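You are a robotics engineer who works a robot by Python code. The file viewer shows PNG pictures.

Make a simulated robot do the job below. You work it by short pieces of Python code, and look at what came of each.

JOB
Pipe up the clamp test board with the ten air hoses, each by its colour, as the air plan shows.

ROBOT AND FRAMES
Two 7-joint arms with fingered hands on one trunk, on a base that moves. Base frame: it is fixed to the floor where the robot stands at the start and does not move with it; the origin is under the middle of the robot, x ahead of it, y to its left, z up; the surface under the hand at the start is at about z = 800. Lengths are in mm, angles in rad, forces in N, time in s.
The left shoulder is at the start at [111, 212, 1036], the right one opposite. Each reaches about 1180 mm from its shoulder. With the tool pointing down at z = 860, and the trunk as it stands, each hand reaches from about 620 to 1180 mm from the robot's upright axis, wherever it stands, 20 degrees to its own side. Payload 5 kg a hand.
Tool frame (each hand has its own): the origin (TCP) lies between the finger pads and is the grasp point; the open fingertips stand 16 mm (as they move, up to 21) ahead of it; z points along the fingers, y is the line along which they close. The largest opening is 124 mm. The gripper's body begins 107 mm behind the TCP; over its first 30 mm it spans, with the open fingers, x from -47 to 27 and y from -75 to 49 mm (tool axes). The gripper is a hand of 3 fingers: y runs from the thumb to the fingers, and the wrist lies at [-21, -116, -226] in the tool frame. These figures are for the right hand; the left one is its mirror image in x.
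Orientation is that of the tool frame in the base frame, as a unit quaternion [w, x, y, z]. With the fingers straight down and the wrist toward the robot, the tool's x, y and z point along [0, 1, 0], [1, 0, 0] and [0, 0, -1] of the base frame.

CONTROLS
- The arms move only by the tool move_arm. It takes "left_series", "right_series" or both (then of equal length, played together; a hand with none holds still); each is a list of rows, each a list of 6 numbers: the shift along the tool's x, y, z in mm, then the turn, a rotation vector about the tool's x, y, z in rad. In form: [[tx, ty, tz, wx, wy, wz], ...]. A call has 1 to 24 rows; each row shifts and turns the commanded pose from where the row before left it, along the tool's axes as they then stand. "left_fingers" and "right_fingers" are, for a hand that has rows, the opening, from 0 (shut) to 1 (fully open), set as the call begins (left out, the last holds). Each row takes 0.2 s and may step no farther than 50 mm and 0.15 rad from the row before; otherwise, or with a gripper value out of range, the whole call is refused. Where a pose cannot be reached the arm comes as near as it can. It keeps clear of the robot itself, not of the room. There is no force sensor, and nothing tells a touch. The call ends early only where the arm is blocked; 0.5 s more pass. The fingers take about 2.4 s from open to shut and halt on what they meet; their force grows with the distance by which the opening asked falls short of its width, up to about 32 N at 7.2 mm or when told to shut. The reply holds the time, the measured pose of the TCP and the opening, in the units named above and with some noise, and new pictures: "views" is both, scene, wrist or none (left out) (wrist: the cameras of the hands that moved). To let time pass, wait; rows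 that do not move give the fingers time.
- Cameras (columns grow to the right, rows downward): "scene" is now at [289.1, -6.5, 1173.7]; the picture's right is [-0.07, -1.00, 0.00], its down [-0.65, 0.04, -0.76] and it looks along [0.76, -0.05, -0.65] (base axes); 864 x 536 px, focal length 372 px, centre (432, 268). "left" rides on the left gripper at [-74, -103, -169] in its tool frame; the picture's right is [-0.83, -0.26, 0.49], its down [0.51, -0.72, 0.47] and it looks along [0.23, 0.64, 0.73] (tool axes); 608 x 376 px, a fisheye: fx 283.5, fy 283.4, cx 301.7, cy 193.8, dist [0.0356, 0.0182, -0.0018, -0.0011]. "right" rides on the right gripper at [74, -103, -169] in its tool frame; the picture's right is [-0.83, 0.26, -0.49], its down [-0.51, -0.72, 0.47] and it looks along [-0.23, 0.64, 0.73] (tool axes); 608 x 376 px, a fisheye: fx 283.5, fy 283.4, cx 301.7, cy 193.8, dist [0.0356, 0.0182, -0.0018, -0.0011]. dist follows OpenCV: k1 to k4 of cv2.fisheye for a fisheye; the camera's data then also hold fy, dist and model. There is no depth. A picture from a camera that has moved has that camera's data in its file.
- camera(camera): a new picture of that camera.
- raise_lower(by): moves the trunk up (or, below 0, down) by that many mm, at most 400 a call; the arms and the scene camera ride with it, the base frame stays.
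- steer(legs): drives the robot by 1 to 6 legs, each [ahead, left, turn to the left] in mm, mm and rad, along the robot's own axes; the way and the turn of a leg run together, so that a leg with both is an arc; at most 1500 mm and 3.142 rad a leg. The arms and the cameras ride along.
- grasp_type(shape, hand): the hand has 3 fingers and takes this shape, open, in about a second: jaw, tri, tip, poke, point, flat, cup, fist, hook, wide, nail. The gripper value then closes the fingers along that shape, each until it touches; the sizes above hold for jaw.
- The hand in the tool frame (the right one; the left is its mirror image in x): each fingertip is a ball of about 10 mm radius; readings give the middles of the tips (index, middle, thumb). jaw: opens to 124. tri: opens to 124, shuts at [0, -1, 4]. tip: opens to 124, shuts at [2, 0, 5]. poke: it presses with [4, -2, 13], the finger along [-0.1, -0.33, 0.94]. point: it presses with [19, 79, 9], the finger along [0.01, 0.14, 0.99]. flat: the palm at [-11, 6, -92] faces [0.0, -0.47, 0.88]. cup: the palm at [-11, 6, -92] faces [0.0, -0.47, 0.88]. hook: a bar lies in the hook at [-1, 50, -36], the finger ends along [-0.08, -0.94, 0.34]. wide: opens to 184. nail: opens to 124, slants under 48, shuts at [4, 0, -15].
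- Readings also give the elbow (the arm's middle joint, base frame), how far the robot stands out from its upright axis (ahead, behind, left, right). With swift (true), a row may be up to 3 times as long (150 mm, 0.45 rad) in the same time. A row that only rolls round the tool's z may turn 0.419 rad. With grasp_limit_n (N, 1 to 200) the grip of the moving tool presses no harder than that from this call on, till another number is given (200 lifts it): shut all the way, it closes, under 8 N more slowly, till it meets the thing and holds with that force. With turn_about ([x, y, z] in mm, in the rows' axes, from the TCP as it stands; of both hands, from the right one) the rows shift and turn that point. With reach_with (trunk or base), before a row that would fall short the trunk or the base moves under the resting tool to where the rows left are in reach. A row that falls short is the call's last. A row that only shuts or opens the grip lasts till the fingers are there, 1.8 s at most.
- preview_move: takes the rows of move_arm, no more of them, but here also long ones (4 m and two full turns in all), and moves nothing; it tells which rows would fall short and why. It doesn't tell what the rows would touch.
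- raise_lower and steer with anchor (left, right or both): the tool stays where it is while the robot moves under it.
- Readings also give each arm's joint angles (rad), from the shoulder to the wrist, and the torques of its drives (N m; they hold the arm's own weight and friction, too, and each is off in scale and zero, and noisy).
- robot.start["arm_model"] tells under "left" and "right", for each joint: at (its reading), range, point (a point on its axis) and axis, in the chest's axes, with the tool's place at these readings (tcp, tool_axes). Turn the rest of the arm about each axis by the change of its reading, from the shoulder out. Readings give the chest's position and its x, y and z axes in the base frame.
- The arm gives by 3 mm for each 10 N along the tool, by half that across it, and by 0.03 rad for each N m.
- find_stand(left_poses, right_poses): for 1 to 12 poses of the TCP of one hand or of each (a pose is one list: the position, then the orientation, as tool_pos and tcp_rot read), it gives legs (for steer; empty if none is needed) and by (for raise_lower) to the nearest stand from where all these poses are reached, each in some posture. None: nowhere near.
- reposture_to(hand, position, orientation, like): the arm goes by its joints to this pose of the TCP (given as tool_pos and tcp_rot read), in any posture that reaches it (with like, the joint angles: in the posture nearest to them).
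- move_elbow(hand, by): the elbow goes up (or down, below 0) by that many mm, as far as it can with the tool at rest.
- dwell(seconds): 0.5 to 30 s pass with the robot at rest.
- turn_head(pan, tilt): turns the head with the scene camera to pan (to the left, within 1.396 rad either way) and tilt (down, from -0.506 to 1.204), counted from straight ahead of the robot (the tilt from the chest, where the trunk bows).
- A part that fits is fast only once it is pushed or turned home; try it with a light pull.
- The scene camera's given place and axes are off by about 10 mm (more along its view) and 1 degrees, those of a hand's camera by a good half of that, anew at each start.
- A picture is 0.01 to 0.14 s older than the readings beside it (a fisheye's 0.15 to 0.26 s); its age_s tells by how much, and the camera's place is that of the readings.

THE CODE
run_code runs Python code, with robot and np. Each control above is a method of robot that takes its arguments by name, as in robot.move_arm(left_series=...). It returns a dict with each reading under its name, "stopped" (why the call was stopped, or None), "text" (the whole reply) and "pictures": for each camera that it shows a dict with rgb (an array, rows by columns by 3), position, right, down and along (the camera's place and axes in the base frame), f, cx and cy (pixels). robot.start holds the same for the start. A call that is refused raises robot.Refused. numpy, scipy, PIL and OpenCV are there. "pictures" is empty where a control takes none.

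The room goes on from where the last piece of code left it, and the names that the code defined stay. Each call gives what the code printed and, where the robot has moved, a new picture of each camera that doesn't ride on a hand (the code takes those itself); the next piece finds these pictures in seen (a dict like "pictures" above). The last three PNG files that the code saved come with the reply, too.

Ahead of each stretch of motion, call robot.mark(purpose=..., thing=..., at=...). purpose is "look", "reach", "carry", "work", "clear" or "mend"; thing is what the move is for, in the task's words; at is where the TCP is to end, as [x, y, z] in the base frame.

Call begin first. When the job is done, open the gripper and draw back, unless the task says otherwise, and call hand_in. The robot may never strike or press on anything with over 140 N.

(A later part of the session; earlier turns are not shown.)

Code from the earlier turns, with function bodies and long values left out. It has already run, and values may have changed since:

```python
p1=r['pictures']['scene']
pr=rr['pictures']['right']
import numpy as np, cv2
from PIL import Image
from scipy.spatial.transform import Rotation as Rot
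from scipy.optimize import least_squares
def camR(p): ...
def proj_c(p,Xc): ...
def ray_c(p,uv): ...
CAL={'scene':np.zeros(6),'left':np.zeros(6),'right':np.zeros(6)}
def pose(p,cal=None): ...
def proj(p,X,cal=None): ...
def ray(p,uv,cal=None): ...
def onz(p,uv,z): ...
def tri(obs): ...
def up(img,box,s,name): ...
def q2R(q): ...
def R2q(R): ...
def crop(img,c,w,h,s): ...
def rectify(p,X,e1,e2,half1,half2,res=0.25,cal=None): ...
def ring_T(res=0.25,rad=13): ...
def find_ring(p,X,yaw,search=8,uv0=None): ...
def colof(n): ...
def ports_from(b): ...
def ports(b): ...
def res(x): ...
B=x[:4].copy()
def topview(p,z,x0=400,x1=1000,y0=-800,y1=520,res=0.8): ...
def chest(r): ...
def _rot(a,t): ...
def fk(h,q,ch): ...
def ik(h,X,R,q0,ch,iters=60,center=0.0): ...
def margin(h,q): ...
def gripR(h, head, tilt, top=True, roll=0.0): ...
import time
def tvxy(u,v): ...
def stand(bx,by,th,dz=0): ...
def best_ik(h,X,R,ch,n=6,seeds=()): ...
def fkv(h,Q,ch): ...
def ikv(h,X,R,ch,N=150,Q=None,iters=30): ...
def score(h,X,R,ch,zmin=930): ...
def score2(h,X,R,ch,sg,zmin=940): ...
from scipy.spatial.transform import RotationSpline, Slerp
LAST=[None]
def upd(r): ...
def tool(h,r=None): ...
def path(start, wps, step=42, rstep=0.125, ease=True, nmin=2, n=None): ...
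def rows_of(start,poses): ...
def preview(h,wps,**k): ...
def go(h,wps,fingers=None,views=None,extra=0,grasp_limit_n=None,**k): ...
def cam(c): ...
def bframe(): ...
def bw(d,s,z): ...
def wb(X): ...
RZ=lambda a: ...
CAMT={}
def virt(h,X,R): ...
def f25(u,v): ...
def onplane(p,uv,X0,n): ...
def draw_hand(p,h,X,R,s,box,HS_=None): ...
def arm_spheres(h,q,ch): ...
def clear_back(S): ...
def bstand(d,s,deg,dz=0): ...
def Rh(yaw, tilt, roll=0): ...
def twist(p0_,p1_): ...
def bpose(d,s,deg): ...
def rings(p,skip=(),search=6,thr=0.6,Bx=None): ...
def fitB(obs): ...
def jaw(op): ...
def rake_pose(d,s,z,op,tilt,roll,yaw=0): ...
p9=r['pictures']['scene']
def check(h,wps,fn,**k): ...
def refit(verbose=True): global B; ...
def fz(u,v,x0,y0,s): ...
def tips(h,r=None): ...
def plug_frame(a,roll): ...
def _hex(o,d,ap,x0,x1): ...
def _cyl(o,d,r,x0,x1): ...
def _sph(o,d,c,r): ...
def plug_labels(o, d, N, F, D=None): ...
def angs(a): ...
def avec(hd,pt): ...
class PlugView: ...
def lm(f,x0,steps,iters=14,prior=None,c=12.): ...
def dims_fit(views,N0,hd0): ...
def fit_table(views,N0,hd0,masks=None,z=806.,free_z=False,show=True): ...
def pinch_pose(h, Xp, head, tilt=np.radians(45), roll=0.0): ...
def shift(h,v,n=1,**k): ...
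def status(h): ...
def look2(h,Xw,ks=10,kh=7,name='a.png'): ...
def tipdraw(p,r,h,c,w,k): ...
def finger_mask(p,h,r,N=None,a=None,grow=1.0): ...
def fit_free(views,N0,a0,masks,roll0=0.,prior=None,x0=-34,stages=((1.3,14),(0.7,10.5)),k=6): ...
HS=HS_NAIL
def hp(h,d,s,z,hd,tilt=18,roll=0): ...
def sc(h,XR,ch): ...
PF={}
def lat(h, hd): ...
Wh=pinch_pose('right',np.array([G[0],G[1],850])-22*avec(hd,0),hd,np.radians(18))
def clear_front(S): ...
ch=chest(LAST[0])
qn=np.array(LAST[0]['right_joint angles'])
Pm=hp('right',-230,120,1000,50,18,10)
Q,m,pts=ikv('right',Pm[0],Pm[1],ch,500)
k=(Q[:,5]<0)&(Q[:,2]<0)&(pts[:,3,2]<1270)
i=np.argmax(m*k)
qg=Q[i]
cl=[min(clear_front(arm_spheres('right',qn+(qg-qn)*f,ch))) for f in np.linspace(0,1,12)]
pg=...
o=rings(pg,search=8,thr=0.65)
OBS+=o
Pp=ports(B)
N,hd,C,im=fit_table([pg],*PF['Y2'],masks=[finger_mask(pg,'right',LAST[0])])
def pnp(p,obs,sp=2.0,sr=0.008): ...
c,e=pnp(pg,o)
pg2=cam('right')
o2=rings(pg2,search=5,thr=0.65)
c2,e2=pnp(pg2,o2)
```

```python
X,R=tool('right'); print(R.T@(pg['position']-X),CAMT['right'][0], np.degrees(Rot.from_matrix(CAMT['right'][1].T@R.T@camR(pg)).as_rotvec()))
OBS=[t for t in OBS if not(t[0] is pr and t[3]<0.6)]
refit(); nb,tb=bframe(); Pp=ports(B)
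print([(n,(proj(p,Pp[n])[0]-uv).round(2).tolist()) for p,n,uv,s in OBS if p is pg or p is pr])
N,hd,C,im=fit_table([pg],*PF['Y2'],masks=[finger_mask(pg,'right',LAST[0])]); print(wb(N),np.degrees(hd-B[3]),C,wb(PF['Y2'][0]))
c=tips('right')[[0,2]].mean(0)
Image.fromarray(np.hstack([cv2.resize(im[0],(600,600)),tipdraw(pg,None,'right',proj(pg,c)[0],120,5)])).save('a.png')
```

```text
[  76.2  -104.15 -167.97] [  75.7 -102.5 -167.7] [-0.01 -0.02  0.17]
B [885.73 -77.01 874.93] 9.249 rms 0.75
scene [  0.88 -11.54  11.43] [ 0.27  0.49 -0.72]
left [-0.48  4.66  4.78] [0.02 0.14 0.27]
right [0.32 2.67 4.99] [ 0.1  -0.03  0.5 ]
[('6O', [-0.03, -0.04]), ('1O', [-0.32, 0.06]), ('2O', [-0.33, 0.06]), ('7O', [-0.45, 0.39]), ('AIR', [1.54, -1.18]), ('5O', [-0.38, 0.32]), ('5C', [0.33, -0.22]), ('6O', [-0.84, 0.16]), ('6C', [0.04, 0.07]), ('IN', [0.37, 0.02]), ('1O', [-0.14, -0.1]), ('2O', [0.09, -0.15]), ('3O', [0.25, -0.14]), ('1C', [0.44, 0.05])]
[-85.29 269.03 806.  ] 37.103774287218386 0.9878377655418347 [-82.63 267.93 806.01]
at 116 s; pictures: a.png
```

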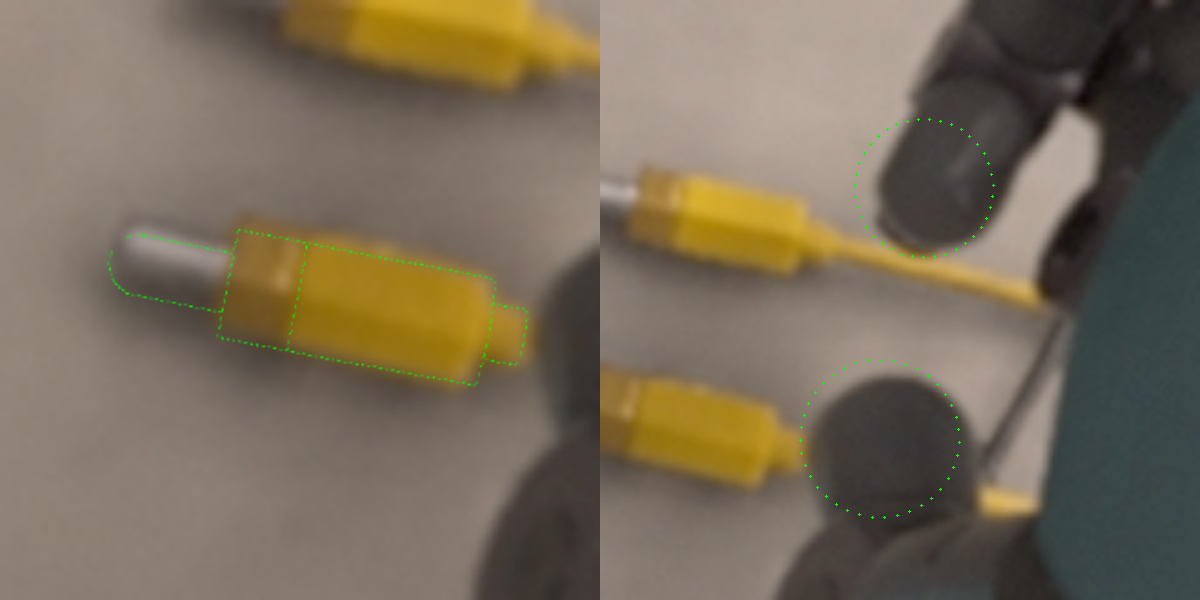

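```python
CAL['right']=pnp(pg,o)[0]; CAL['right']=pnp(pg,o)[0]
N,hd,C,im=fit_table([pg],*PF['Y2'],masks=[finger_mask(pg,'right',LAST[0])]); print(wb(N),np.degrees(hd-B[3]),C,wb(PF['Y2'][0]))
c=tips('right')[[0,2]].mean(0)
Image.fromarray(np.hstack([cv2.resize(im[0],(600,600)),tipdraw(pg,None,'right',proj(pg,c)[0],120,5)])).save('a.png')
```

```text
[-84.96 268.51 806.01] 37.41776960121639 1.0025110142629083 [-82.63 267.93 806.01]
at 116 s; pictures: a.png
```

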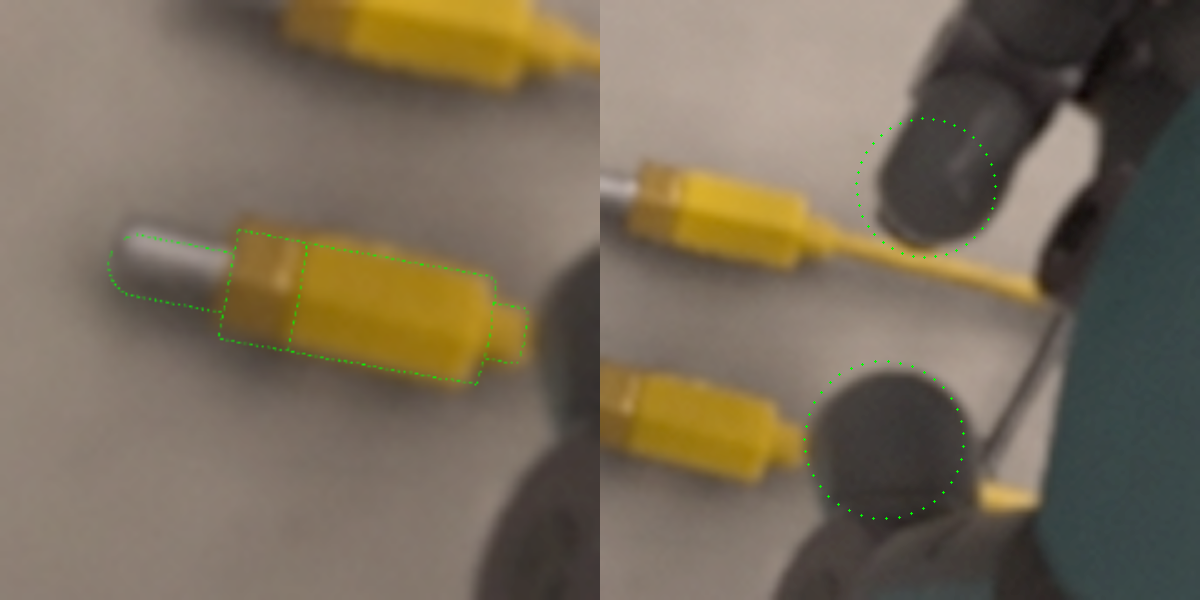

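```python
src9 = r'''
_GRP=np.array([0]+[1]*8+[2]*8+[3]*5+[1,1])
def _res(s,N,F,D=None,img=False):
    lab=plug_labels(s.o,s.d,N,F,D).reshape(s.h*s.ss,s.w*s.ss); A=[]; lam=[]; base={}
    for l in np.unique(lab):
        c=cv2.GaussianBlur(cv2.resize((lab==l).astype(np.float32),(s.w,s.h),interpolation=cv2.INTER_AREA),(0,0),s.blur)
        base[_GRP[l]]=base.get(_GRP[l],0)+c
        if l==0:
            sh=cv2.GaussianBlur(1-c,(0,0),4.0); gy,gx=np.gradient(sh)
            A+=[c*s.xx,c*s.yy,c*sh,c*gx*6,c*gy*6]; lam+=[(.01,1),(.01,1),(.3,30),(.3,30),(.3,30)]
        else: A.append(c); lam.append((2,8) if _GRP[l]!=3 else (2,300))
    for g in base: A.append(base[g]); lam.append((1e-3,1e-3))
    A=np.stack(A,-1)[s.m].astype(np.float64); Y=s.I[s.m]@_YC; lam=np.array(lam); G=A.T@A; out=[]
    for k in range(3):
        L=lam[:,0 if k==0 else 1]; co=np.linalg.solve(G+np.diag(L),A.T@Y[:,k]); out.append(A@co-Y[:,k])
    return np.concatenate(out)
_YC=np.array([[.33,.34,.33],[.75,.45,-1.2],[1.0,-1.0,0]]).T
PlugView.res=_res
'''
exec(src9); open('lib9.py','w').write(src9)
N,hd,C,im=fit_table([pg],*PF['Y2'],masks=[finger_mask(pg,'right',LAST[0])]); print(wb(N),np.degrees(hd-B[3]),C)
N1,hd1,C,im1=fit_table([pg],*PF['Y1'],masks=[finger_mask(pg,'right',LAST[0])]); print(wb(N1),np.degrees(hd1-B[3]),C,wb(PF['Y1'][0]))
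pL=cam('left'); pS=cam('scene'); r=LAST[0]; X,R=tool('left')
x,C,sd,ims=fit_free([pS,pL],X+R@np.array([-21.5,-0.5,-3.2]),R@np.array([-0.96,0.02,0.27]),[finger_mask(pS,'left',r),finger_mask(pL,'left',r)])
a=avec(x[3],x[4]); print('tool',R.T@(x[:3]-X),R.T@a,np.degrees(x[5]),C,sd)
Image.fromarray(np.vstack([np.hstack(im+im1),np.hstack(ims)])).resize((1100,1100)).save('a.png')
```

```text
[-84.02 267.67 806.  ] 34.71475962359236 0.5469238999309205
[-60.53 234.95 806.  ] 36.43661776375311 0.5783298212779399 [-59.72 235.17 806.02]
tool [-20.19  -0.61  -2.07] [-0.97  0.05  0.25] -22.233089947496804 2.6655428532072465 [0.03 0.07 0.15 0.   0.01 0.01]
at 116 s; pictures: a.png
```

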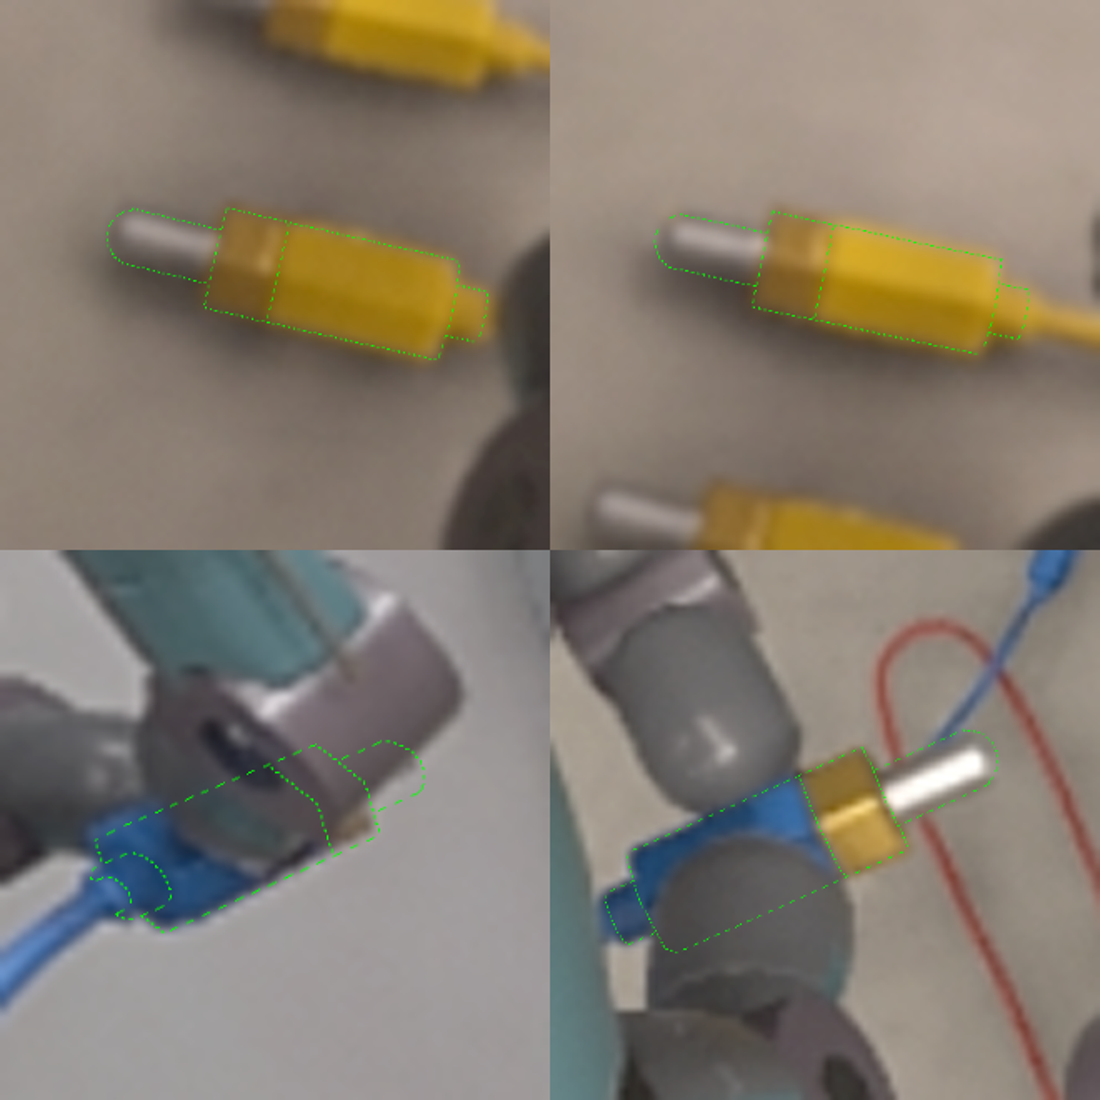

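```python
src10 = r'''
TILT=np.radians(18)
def pick_poses(h,N,hd,push=0.,ax=18.,half=20.7):
    a=avec(hd,0); l=lat(h,hd); G=np.array([N[0],N[1],0])-ax*a; Z=np.array([0,0,1.])
    if push>0:
        o=18.5-half
        pts=[G+l*o+Z*826,G+l*o+Z*816.2,G+l*(o-push)+Z*814.5,G+l*(o-push-1)+Z*810.3]
    else: pts=[G+Z*826,G+Z*816,G+Z*810.3]
    return [pinch_pose(h,p,hd,TILT) for p in pts]
def run_poses(h,poses,**k):
    rows=rows_of(tool(h),poses); r=upd(robot.move_arm(**{h+'_series':rows},**k))
    if r['stopped']: print('STOPPED',r['stopped'])
    X,R=tool(h); print(h,'err',(bframeM()@(X-poses[-1][0])).round(1),'rot %.3f'%Rot.from_matrix(R.T@poses[-1][1]).magnitude()); return r
def bframeM():
    n,t=bframe(); return np.array([n,t,[0,0,1.]])
def lin(a,b,n): 
    S=Slerp([0,1],Rot.from_matrix([a[1],b[1]])); return [(a[0]+(b[0]-a[0])*f,S(f).as_matrix()) for f in np.arange(1,n+1)/n]
def handview(h,name='a.png',k=5,w=130,p=None):
    p=p or cam(h); X,R=tool(h); c=proj(p,X+R@np.array([-12 if h=='left' else 12,0,-8.]))[0]
    im=np.clip((crop(p['rgb'],c,w,w,k)/255.)**0.75*255,0,255).astype(np.uint8)
    if name: Image.fromarray(im).save(name)
    return p,im
'''
exec(src10); open('lib10.py','w').write(src10)
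NY,hdY=N,hd
Pk=pick_poses('right',NY,hdY,push=12)
poses=lin(tool('right'),Pk[0],3)+[Pk[1]]+lin(Pk[1],Pk[2],2)+[Pk[3]]
robot.mark(purpose="reach", thing="yellow air hose, first plug", at=Pk[-1][0].tolist())
r=run_poses('right',poses); status('right'); pg,_=handview('right')
```

```text
right err [-0.5  0.2  0.3] rot 0.003
right tcp [-106.4  268.3  794.9] open 20.0 tips [5.2, 18.9, -13.3] [3.5, -20.2, -17.6] z [809.5 812.3] tq [45.52, -3.27, 10.32, 0.86, -0.71, -0.53, -0.08]
at 118 s; pictures: scene, a.png
```

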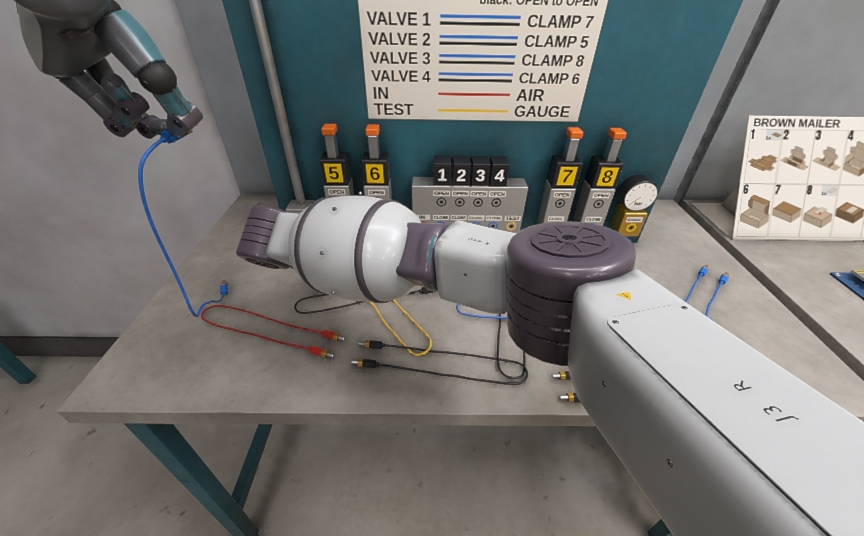

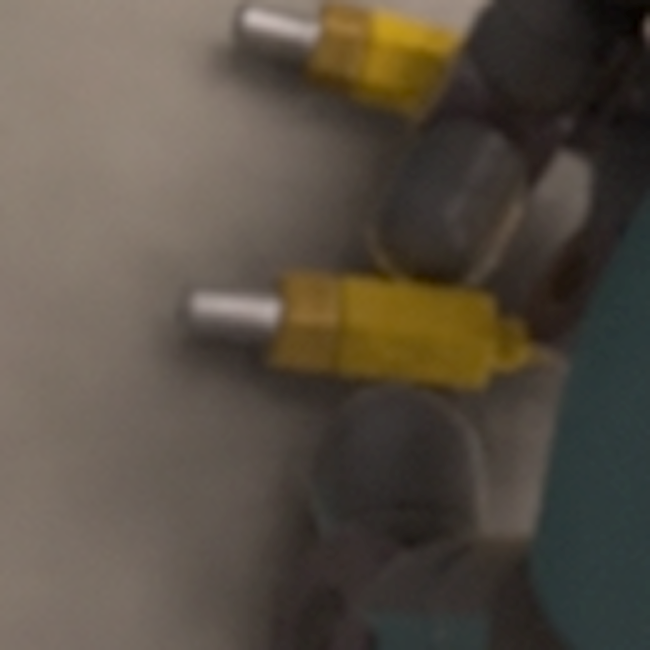

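```python
r=upd(robot.move_arm(right_series=[[0]*6],right_fingers=0.0,grasp_limit_n=5)); status('right'); _,i1=handview('right',None)
robot.mark(purpose="carry", thing="yellow air hose, first plug", at=bw(-48,-102,875).tolist())
r=shift('right',[0,0,32],n=4); status('right'); pg,i2=handview('right',None)
Image.fromarray(np.hstack([i1,i2])).save('a.png')
```

```text
right tcp [-106.7  268.3  795.1] open 9.4 tips [6.2, 13.6, -14.2] [2.8, -17.2, -17.5] z [810.8 812.3] tq [46.06, -3.96, 10.25, 0.83, -0.88, -0.39, 0.0]
right tcp [-107.3  270.6  824.2] open 7.5 tips [5.7, 11.8, -14.1] [3.3, -15.7, -17.3] z [839.6 841.4] tq [49.53, -4.8, 12.07, 1.2, -1.29, -0.49, 0.13]
at 121 s; pictures: scene, a.png
```

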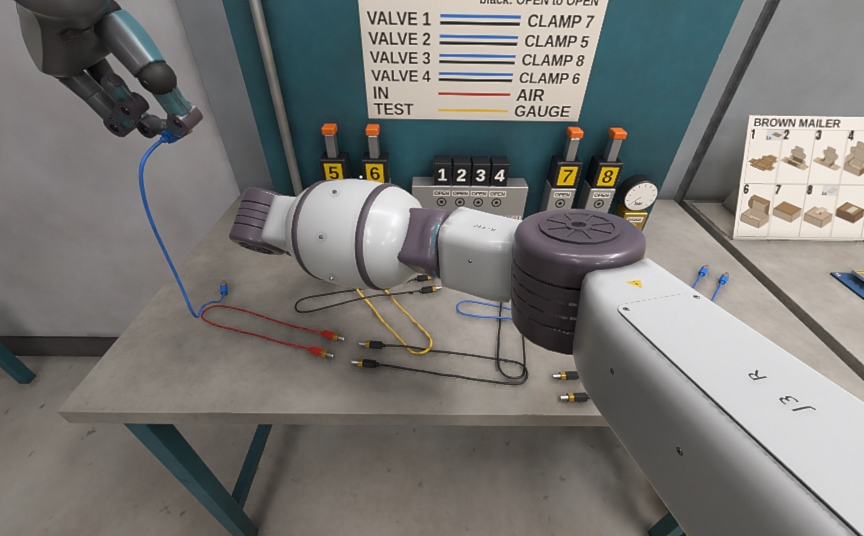

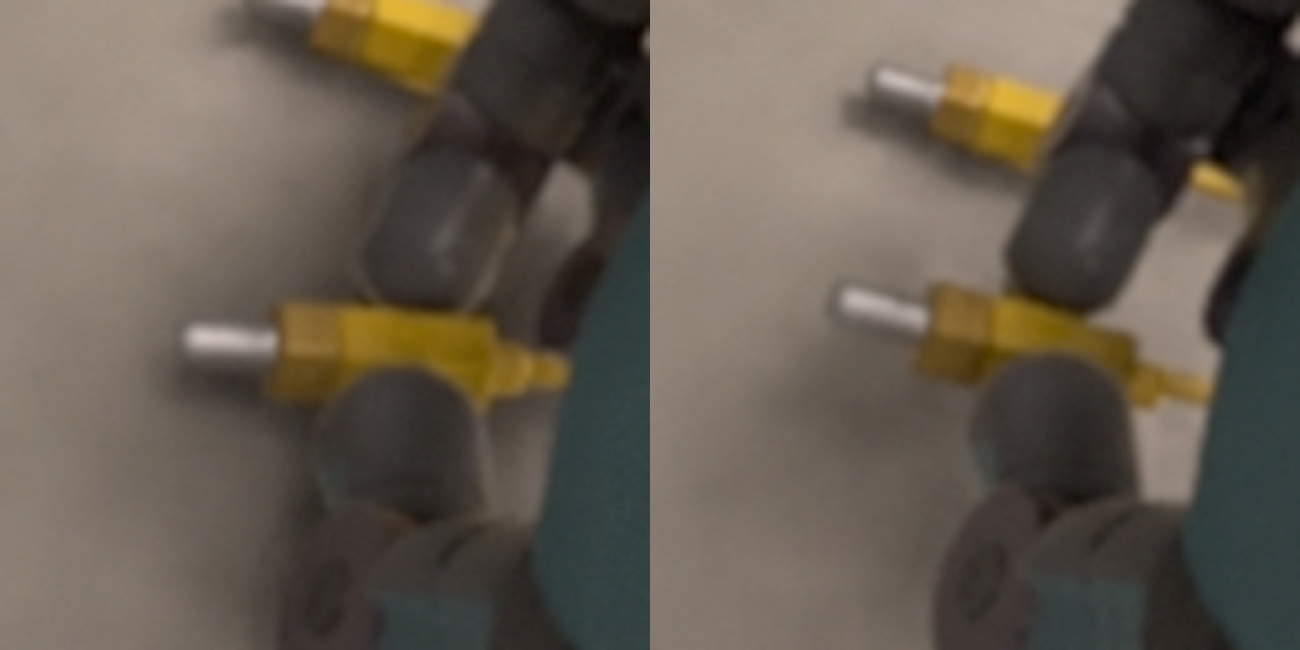

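```python
src11 = r'''
SEAT={'left':dict(y=-1.2,z=-7.6,yaw=0.03),'right':dict(y=-1.2,z=-7.6,yaw=0.03)}
def inhand(h,p,r=None,init=None,extra=(),w=1.0):
    # plug pose in the tool frame from the hand picture (and others), with a prior on the seat between the nails
    r=r or LAST[0]; X,R=tool(h,r); sg=-1 if h=='left' else 1; S=SEAT[h]
    best=None
    def seat(N,a):
        n=R.T@(N-X); v=R.T@a; q=n+v*((4.5*sg-n[0])/v[0]); return q,v,n
    def prior(x):
        q,v,n=seat(x[:3],avec(x[3],x[4])); return w*np.array([(q[1]-S['y'])/0.25,(q[2]-S['z'])/0.25,(v[1]-S['yaw'])/0.012,(v[2]-0.26)/0.05])
    views=[p]+list(extra); masks=[finger_mask(v,h,r) for v in views]
    n0,v0=init if init is not None else (np.array([21.5*sg,-0.6,-3.0]),np.array([0.965*sg,0.03,0.26]))
    for ro in (0.,0.5):
        x,C,sd,ims=fit_free(views,X+R@n0,R@v0,masks,roll0=ro,prior=prior)
        if best is None or C<best[1]: best=(x,C,sd,ims)
    x,C,sd,ims=best; a=avec(x[3],x[4]); q,v,n=seat(x[:3],a)
    print('in hand: nut',n.round(1),'axis',v.round(3),'seat',q.round(1),'roll',round(np.degrees(x[5])),'cost %.2f'%C)
    return n,v,ims
'''
exec(src11); open('lib11.py','w').write(src11)
t=time.time(); n_,v_,ims=inhand('right',pg); print(time.time()-t); Image.fromarray(ims[0]).resize((660,660)).save('a.png')
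def z3f(x,y): return (190+(x+.5)/3-.5,140+(y+.5)/3-.5)
for nm,uv,d in (('man TL',(622,740),0),('man TR',(1065,714),0),('man BL',(626,962),0),('num TL',(708,648),4),('num TR',(990,633),4),('num BR',(987,716),4),('6 TL',(424,645),0),('6 TR',(526,642),0),('6 BL',(428,972),0),('6 cap',(448,517),10),('6 cap R',(498,515),10),('gauge top',(1447,668),0),('gauge L',(1397,720),0),('gauge R',(1495,716),0),('air TL',(52,900),0),('air TR',(178,893),0)):
    print(nm,wb(onplane(p1,[z3f(*uv)],bw(d,0,0),nb)[0]).round(),end='; ')
up(p9['rgb'],(260,190,600,430),4,'b.png')
```

```text
in hand: nut [16.4  0.7 -1.6] axis [0.88 0.05 0.47] seat [ 4.5 -0.  -7.9] roll -9 cost 1.06
5.152782678604126
man TL [ -0. 125. 974.]; man TR [  -0. -123.  973.]; man BL [ -0. 123. 847.]; num TL [   4.   79. 1020.]; num TR [   4.  -78. 1021.]; num BR [  4. -79. 972.]; 6 TL [  -0.  224. 1031.]; 6 TR [   0.  174. 1030.]; 6 BL [ -0. 226. 852.]; 6 cap [  10.  211. 1094.]; 6 cap R [  10.  187. 1094.]; gauge top [  -0. -365.  986.]; gauge L [   0. -335.  955.]; gauge R [  -0. -402.  953.]; air TL [ -0. 403. 910.]; air TR [  0. 346. 908.];
at 121 s; pictures: a.png, b.png
```

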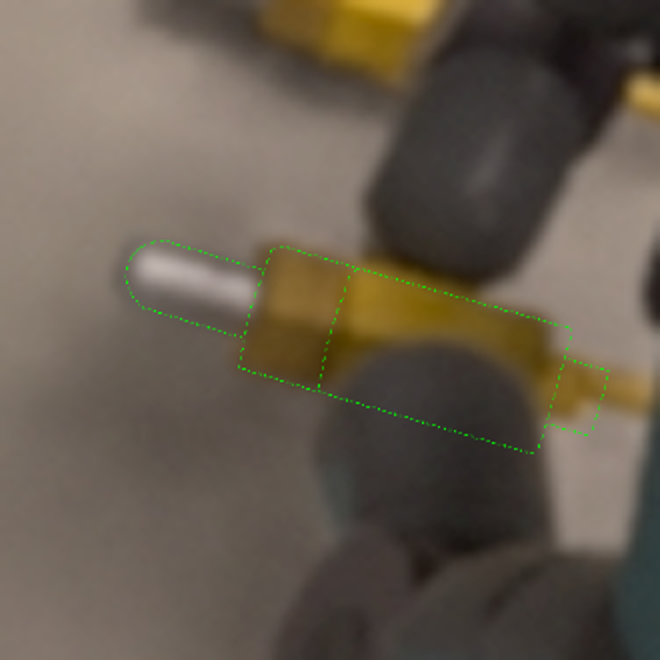

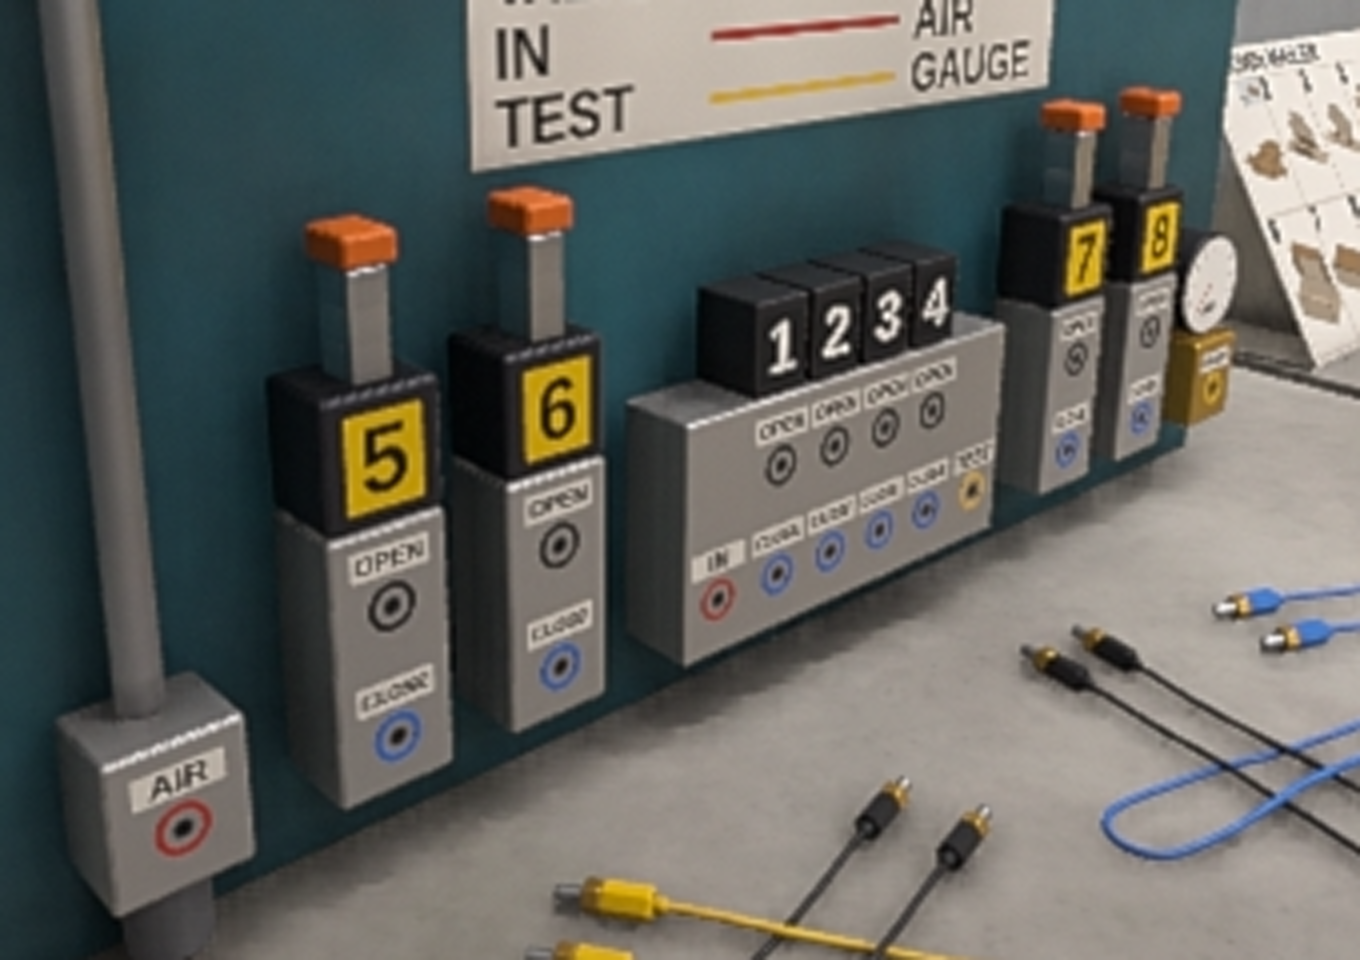

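```python
src12 = r'''
def clear_front(S):
    n,t=bframe(); d=(S[:,:3]-B[:3])@n; s=(S[:,:3]-B[:3])@t; z=S[:,2]; r=S[:,3]
    def box(d0,s0,s1,z0,z1): return (np.sqrt(np.maximum(d0-d,0)**2+np.maximum(np.maximum(s0-s,s-s1),0)**2+np.maximum(np.maximum(z0-z,z-z1),0)**2)-r).min()
    comp=[box(0,-124,124,847,974),box(3,-80,80,970,1021),box(0,349,407,800,910),box(-3,-412,-344,847,988),box(10,366,390,900,1340)]
    for c in (200,285,-200,-285): comp+=[box(0,c-26,c+26,850,1031),box(8,c-13,c+13,1030,1097)]
    return box(47,-440,440,800,1340),min(comp),box(-420,-650,650,0,800)
def align(u,v):
    ax=np.cross(u,v); s=np.linalg.norm(ax)
    return np.eye(3) if s<1e-9 else Rot.from_rotvec(ax/s*np.arctan2(s,u@v)).as_matrix()
def ins_pose(h,port,gap,n_,v_,roll):
    # gap: distance of the stem's tip before the face (-14 = home)
    n,t=bframe(); R=gripR(h,B[3],np.arcsin(v_[2]),True,np.radians(roll)); R=align(R@v_,n)@R
    return ports(B)[port]-n*(gap+14)-R@n_,R
def hand_clear(h,XR):
    m=np.array([1 if h=='left' else -1,1,1]); return np.round(clear_front(np.array([np.r_[XR[0]+XR[1]@(c[:3]*m),c[3]] for c in HS])))
'''
exec(src12); open('lib12.py','w').write(src12)
nomR=(np.array([21.,0,-3.]),np.array([0.955,0.03,0.295]))
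for ro in (0,10,20,30): print(ro,hand_clear('right',ins_pose('right','TEST',-14,*nomR,ro)),hand_clear('right',ins_pose('right','GAUGE',-14,*nomR,ro)))
W=[hp('right',-135,200,880,30,20,5),hp('right',-150,40,890,15,20,12),ins_pose('right','TEST',25,*nomR,20)]
c=check('right',W,clear_front,step=32); print(c); t=preview('right',W,step=32); print(t)
if min(c)>10 and t.startswith('every'):
    r=go('right',W,step=32,grasp_limit_n=15); status('right')
    pg=cam('right'); up(pg['rgb'],(0,0,608,376),2,'a.png')
```

```text
0 [29.  7. 71.] [ 29. -10.  71.]
10 [29.  7. 69.] [ 29. -10.  69.]
20 [29.  7. 65.] [29.  4. 65.]
30 [29.  7. 58.] [29.  4. 58.]
[40, 56, 67, 71, 73, 75, 76, 77, 76, 75, 74, 72, 69, 54, 46]
every row is in reach
right fingertips at the last pose, as now bent (base frame): [[849.0, -203.0, 878.0], [816.0, -209.0, 923.0], [841.0, -178.0, 888.0]]
right at [ 846.3 -183.8  867.3] err [2.  0.7 1.1] rot err 0.004 open 4.3 q [ 1.91  0.55 -1.38  1.33  0.97 -1.63  2.43] elbow [455.5, -493.0, 1094.3]
right tcp [-56.1 -99.1 867.3] open 4.3 tips [5.7, 11.7, -13.6] [3.3, -14.9, -15.8] z [877.1 887.5] tq [49.72, 1.52, 14.07, 3.37, -0.98, -0.05, 0.06]
at 124 s; pictures: scene, a.png
```

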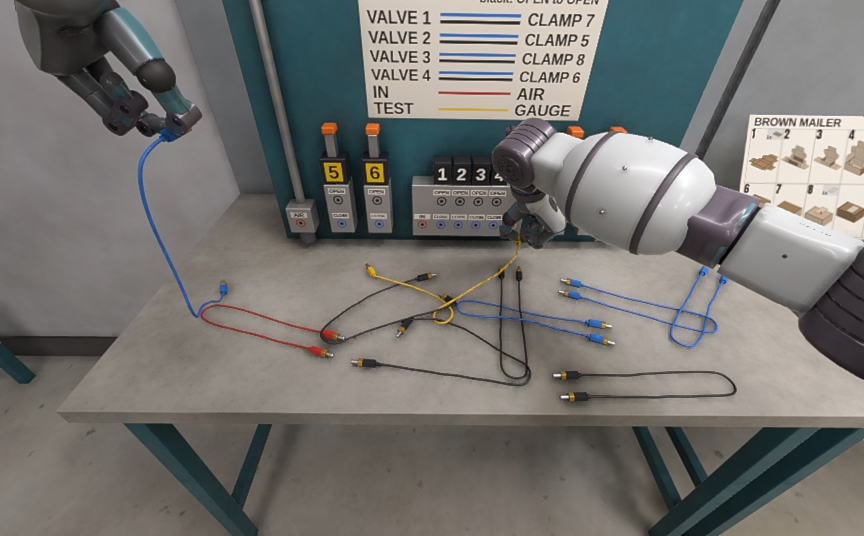

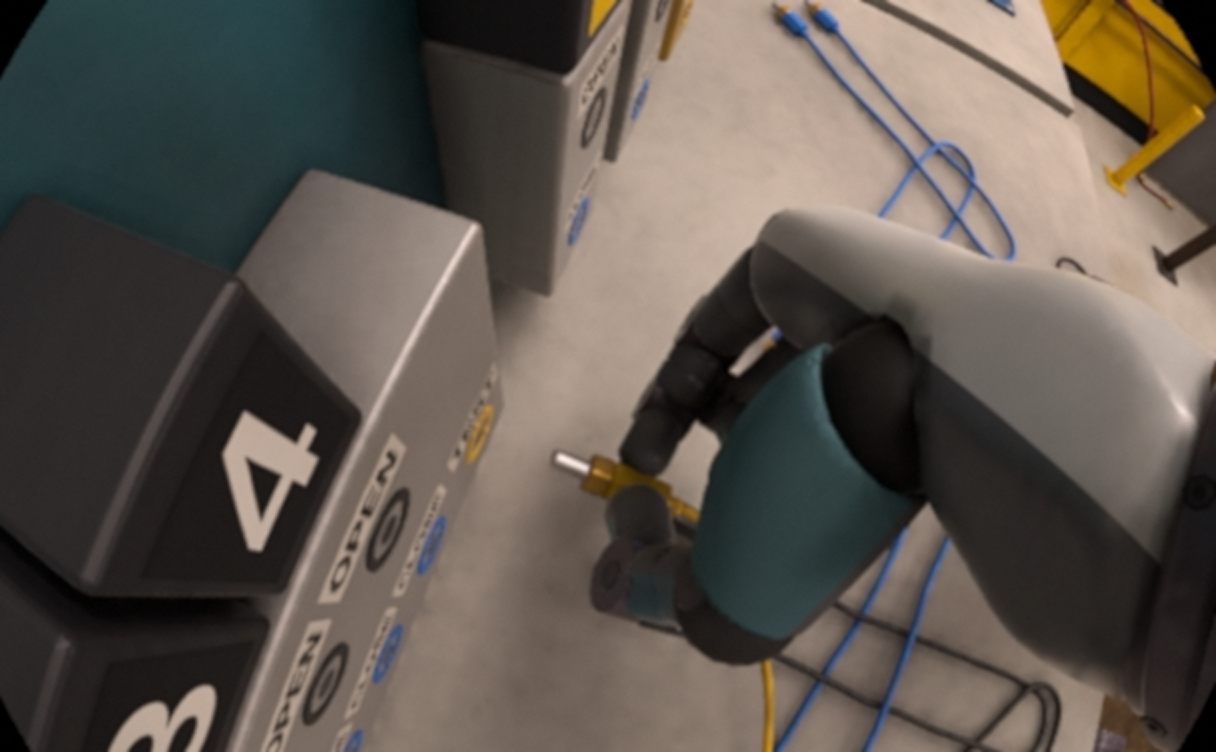

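```python
def freemask(h):
    M=np.zeros((376,608),np.uint8)
    poly=np.array([[335,25],[575,25],[590,190],[575,350],[365,350],[345,250],[325,180],[300,120],[250,85],[200,85],[200,25]])
    if h=='right': poly=poly*np.array([-1,1])+np.array([603,0])
    cv2.fillPoly(M,[poly.astype(np.int32)],1); return M
def observer(h,campos,targets,Rrefs,n=4000,minclear=25,zmin=850):
    ch=chest(LAST[0]); M=freemask(h); m=np.array([1 if h=='left' else -1,1,1]); out=[]
    for R in Rot.random(n,random_state=1).as_matrix():
        X=campos-R@CAMT[h][0]; v=virt(h,X,R); Rc=camR(v)
        if min(((np.array(targets)-campos)@Rc)[:,2])<50: continue
        uv=proj(v,np.array(targets)).round().astype(int)
        if uv.min()<0 or uv[:,0].max()>607 or uv[:,1].max()>375 or not M[uv[:,1],uv[:,0]].all(): continue
        S=np.array([np.r_[X+R@(c[:3]*m),c[3]] for c in HS]+[np.r_[X+R@(np.array([21,-116,-226])*m),75]]); cl=clear_front(S)
        if min(cl[:2])<minclear or cl[2]<zmin-800: continue
        out.append((sum(Rot.from_matrix(R.T@Q).magnitude() for Q in Rrefs),X,R,uv))
    out.sort(key=lambda t:t[0]); res=[]
    for c,X,R,uv in out[:14]:
        Q,mm,pts=ikv(h,X,R,ch,60); k=(Q[:,5]<0)&(pts[:,3,2]>950)
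        if k.any(): i=np.argmax(mm*k); res.append((round(c,2),round(mm[i],2),X,R,uv,Q[i]))
    return res
nomL=(np.array([-21.,-0.6,-3.]),np.array([-0.965,0.03,0.26]))
Pp=ports(B); tg=[Pp['TEST']-25*nb,Pp['GAUGE']-25*nb,Pp['2C']-25*nb]
for cp in ((-130,420,1040),(-90,400,1020)):
    res=observer('left',bw(*cp),tg,[tool('left')[1],ins_pose('left','5C',0,*nomL,-20)[1]],n=12000)
    for c,m,X,R,uv,q in res[:6]: print(cp,c,m,wb(X).round(),(bframeM()@R).round(1).T.tolist(),uv[0],q.round(1))
```

```text
(-130, 420, 1040) 2.18 0.65 [-248.  308.  906.] [[-1.0, 0.2, 0.1], [-0.1, 0.3, -1.0], [-0.2, -0.9, -0.3]] [580 264] [ 2.   1.  -1.7  1.5  2.2 -1.4  1.8]
(-130, 420, 1040) 2.2 0.61 [-230.  292.  906.] [[-1.0, 0.1, 0.1], [-0.0, 0.2, -1.0], [-0.1, -1.0, -0.2]] [543 269] [ 1.7  0.9 -1.2  1.5  2.  -1.4  1.9]
(-130, 420, 1040) 2.29 0.5 [-251.  293.  923.] [[-1.0, 0.1, 0.3], [-0.3, 0.3, -0.9], [-0.1, -1.0, -0.3]] [560 301] [ 1.8  1.  -1.3  1.5  2.1 -1.5  2.1]
(-130, 420, 1040) 2.34 0.53 [-255.  294.  928.] [[-0.9, 0.1, 0.3], [-0.3, 0.3, -0.9], [-0.2, -1.0, -0.2]] [567 289] [ 1.9  1.  -1.5  1.5  2.2 -1.5  2.1]
(-130, 420, 1040) 2.35 0.75 [-202.  265.  917.] [[-1.0, -0.0, 0.0], [-0.0, 0.1, -1.0], [0.0, -1.0, -0.1]] [483 264] [ 1.6  0.9 -1.   1.5  2.  -1.3  2. ]
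(-130, 420, 1040) 2.36 0.92 [-169.  260.  909.] [[-1.0, -0.0, -0.3], [0.3, 0.1, -1.0], [0.0, -1.0, -0.1]] [448 257] [ 1.5  0.9 -1.   1.5  1.9 -1.1  1.8]
(-90, 400, 1020) 2.34 0.42 [-215.  274.  908.] [[-0.9, 0.1, 0.3], [-0.3, 0.3, -0.9], [-0.2, -1.0, -0.2]] [549 304] [ 2.2  0.8 -1.9  1.3  2.4 -1.3  1.9]
(-90, 400, 1020) 2.5 0.19 [-218.  264.  923.] [[-0.9, 0.1, 0.4], [-0.3, 0.2, -0.9], [-0.1, -1.0, -0.2]] [540 290] [-0.8  2.4  1.   1.3  2.7 -1.3  1.8]
(-90, 400, 1020) 2.55 0.46 [-221.  262.  930.] [[-0.9, 0.0, 0.5], [-0.4, 0.2, -0.9], [-0.1, -1.0, -0.2]] [537 312] [ 1.9  0.8 -1.4  1.3  2.3 -1.5  2.2]
(-90, 400, 1020) 2.59 0.53 [-215.  256.  932.] [[-0.9, 0.0, 0.4], [-0.4, 0.2, -0.9], [-0.1, -1.0, -0.2]] [528 297] [ 2.   0.9 -1.5  1.3  2.3 -1.5  2.1]
(-90, 400, 1020) 2.61 0.54 [-195.  242.  929.] [[-1.0, -0.0, 0.3], [-0.3, 0.1, -1.0], [-0.0, -1.0, -0.1]] [494 272] [ 1.7  0.8 -1.1  1.4  2.1 -1.5  2.2]
(-90, 400, 1020) 2.66 0.65 [-181.  237.  923.] [[-1.0, 0.1, 0.0], [-0.0, -0.0, -1.0], [-0.1, -1.0, 0.0]] [474 224] [ 1.6  0.8 -1.   1.4  2.1 -1.4  1.8]
at 124 s; pictures: none, as the robot has not moved
```

```python
def obs_pose(h,cp,roll=88,tilt=12):
    R=gripR(h,B[3],np.radians(tilt),True,np.radians(-roll if h=='left' else roll)); return bw(*cp)-R@CAMT[h][0],R
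Wo=obs_pose('left',(-115,430,1030)); print(wb(Wo[0]),proj(virt('left',*Wo),np.array(tg)).round(),hand_clear('left',Wo))
c=check('left',[Wo],clear_front); print(c); t=preview('left',[Wo]); print(t)
if min(c)>15 and t.startswith('every'):
    robot.mark(purpose="carry", thing="blue air hose from behind the board, first plug", at=Wo[0].tolist())
    r=go('left',[Wo]); status('left')
    po=cam('left'); up(po['rgb'],(0,0,608,376),2,'a.png')
```

```text
[-152.44  254.42  920.31] [[416. 282.]
 [413. 314.]
 [418. 256.]] [141. 115.  55.]
[284, 265, 242, 222, 203, 184, 167, 152, 120, 89, 66, 55]
every row is in reach
left fingertips at the last pose, as now bent (base frame): [[696.0, 165.0, 910.0], [658.0, 210.0, 926.0], [693.0, 165.0, 937.0]]
left at [695.1 150.9 921.1] err [0.7 1.3 0.8] rot err 0.007 open 3.6 q [ 1.78  0.95 -1.35  1.51  2.15 -0.95  2.05] elbow [175.6, 484.7, 1080.9]
left tcp [-151.5  255.6  921.1] open 3.6 tips [-5.9, 11.5, -14.0] [-3.2, -14.8, -15.8] z [910.  936.4] tq [40.98, 8.46, 22.15, 1.13, 0.95, 0.8, 0.22]
at 127 s; pictures: scene, a.png
```

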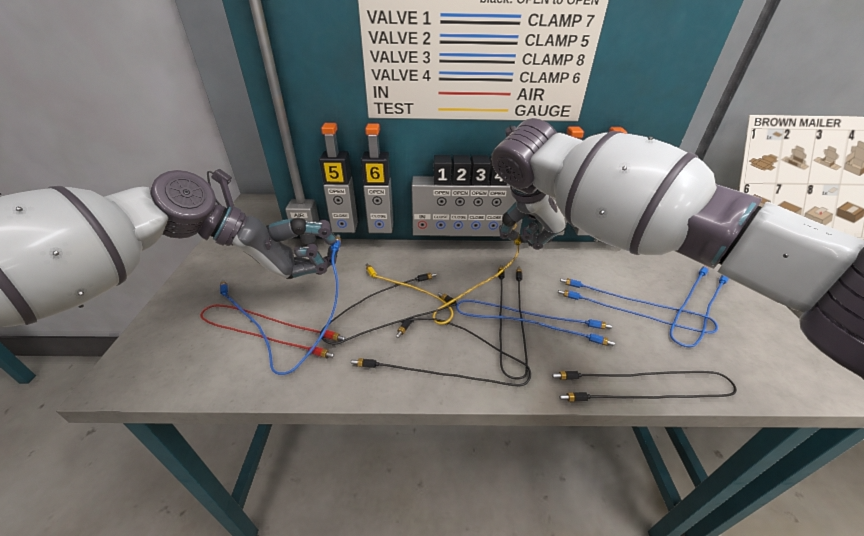

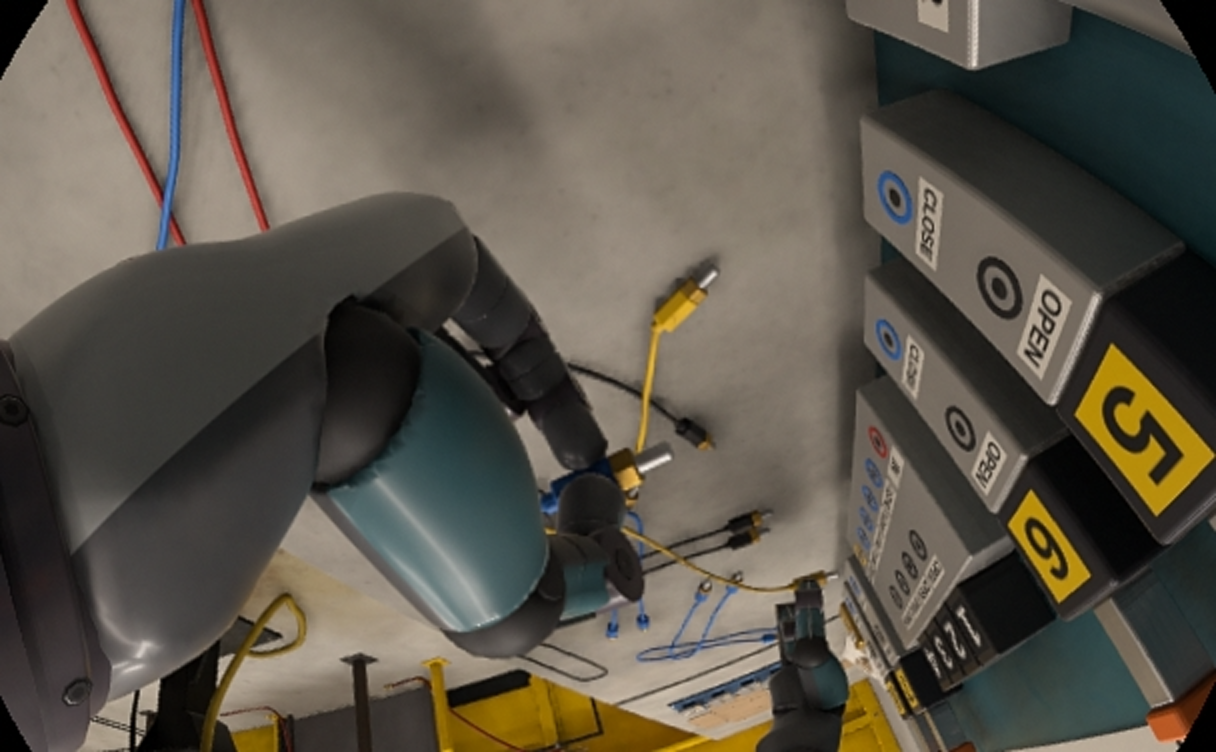

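```python
src13 = r'''
def pose(p,cal=None):
    c=cal if cal is not None else p.get('cal',CAL[p['name']])
    R=camR(p)
    return np.array(p['position'],float)+R@c[:3], R@Rot.from_rotvec(c[3:6]).as_matrix()
FILLED=set()
def tie(p,verbose=True,thr=0.62):
    # fit this picture's camera pose to the free port rings
    p.pop('cal',None); o=[]
    for search in (7,3):
        o=rings(p,skip=FILLED,search=search,thr=thr)
        if len(o)<2: break
        c,e=pnp(p,o,sp=1.5,sr=0.006); k=np.linalg.norm(e,axis=1)<0.7
        if not k.all() and k.sum()>=2: o=[t for t,kk in zip(o,k) if kk]; c,e=pnp(p,o,sp=1.5,sr=0.006)
        p['cal']=c
    if verbose:
        if 'cal' in p: print(p['name'],'rings',[t[1] for t in o],'rms %.2f'%np.sqrt((e**2).mean()),'d',(p['cal']-CAL[p['name']])[:3].round(1),np.degrees(p['cal']-CAL[p['name']])[3:].round(2))
        else: print(p['name'],'no rings')
    return o
'''
exec(src13); open('lib13.py','w').write(src13)
oo=tie(po); print(po['cal'][:3],np.degrees(po['cal'][3:])); pg=cam('right'); og=tie(pg,thr=0.5); pS=cam('scene'); os_=tie(pS)
X,R=tool('right'); c=X+R@np.array([15,0,-4.])
Image.fromarray(np.clip((np.hstack([crop(po['rgb'],proj(po,c)[0],50,50,10),crop(pg['rgb'],proj(pg,c)[0],100,100,5),crop(pS['rgb'],proj(pS,c)[0],50,50,10)])/255.)**0.75*255,0,255).astype(np.uint8)).save('a.png')
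```

```text
left rings ['5O', '5C', '6O', '6C', 'IN', '1O', '2O', '3O'] rms 0.07 d [0.5 2.9 1.6] [ 0.45 -0.34  0.27]
[0.   7.55 6.35] [ 0.47 -0.2   0.54]
right rings ['3O', '4O', '3C', '4C', '7O'] rms 0.05 d [-0.4  0.8 -0.7] [ 0.41 -0.21  0.24]
scene rings ['5O', '5C', '6O', '6C', 'IN', '1O', '2O', '3O', '4O', '1C', '2C', '3C', '4C'] rms 0.02 d [0.  0.  0.1] [ 0.    0.02 -0.01]
at 127 s; pictures: a.png
```

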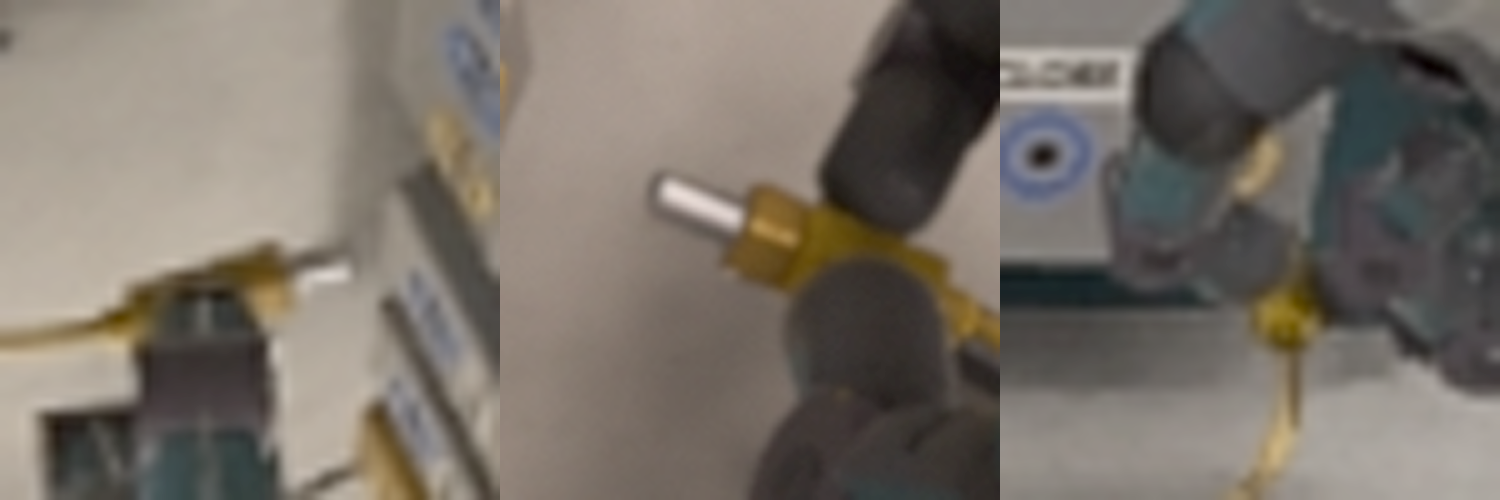

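```python
def inhand2(h,views,init=None,w=0.0,r=None,rolls=(0.,0.5)):
    r=r or LAST[0]; X,R=tool(h,r); sg=-1 if h=='left' else 1; S=SEAT[h]; best=None
    def seat(N,a):
        n=R.T@(N-X); v=R.T@a; q=n+v*((4.5*sg-n[0])/v[0]); return q,v,n
    def prior(x):
        q,v,n=seat(x[:3],avec(x[3],x[4])); return w*np.array([(q[1]-S['y'])/0.25,(q[2]-S['z'])/0.25,(v[1]-S['yaw'])/0.012])
    masks=[finger_mask(v,h,r,grow=0.5) for v in views]
    inits=init if init is not None else [(np.array([4.5*sg,-0.6,-7.6])+17*np.array([np.cos(t)*sg,0.02,np.sin(t)]),np.array([np.cos(t)*sg,0.02,np.sin(t)])) for t in (0.26,0.55)]
    for (n0,v0),ro in zip(inits,rolls):
        x,C,sd,ims=fit_free(views,X+R@n0,R@v0,masks,roll0=ro,prior=prior)
        if best is None or C<best[1]: best=(x,C,sd,ims)
    x,C,sd,ims=best; a=avec(x[3],x[4]); q,v,n=seat(x[:3],a)
    print('in hand: nut',n.round(1),'axis',v.round(3),'seat',q.round(1),'roll',round(np.degrees(x[5])),'cost %.2f'%C,'| tip',wb(x[:3]+14*a).round(1),'yaw %.1f pitch %.1f'%(np.degrees(x[3]-B[3]),np.degrees(x[4])))
    return n,v,ims
n_,v_,ims=inhand2('right',[pg,po,pS]); Image.fromarray(np.hstack(ims)).resize((1500,500)).save('a.png')
```

```text
in hand: nut [19.7  1.  -7.4] axis [0.99 0.   0.16] seat [ 4.5  1.  -9.8] roll -57 cost 1.37 | tip [ -25.6 -104.3  881.1] yaw -1.2 pitch 7.9
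at 127 s; pictures: a.png
```

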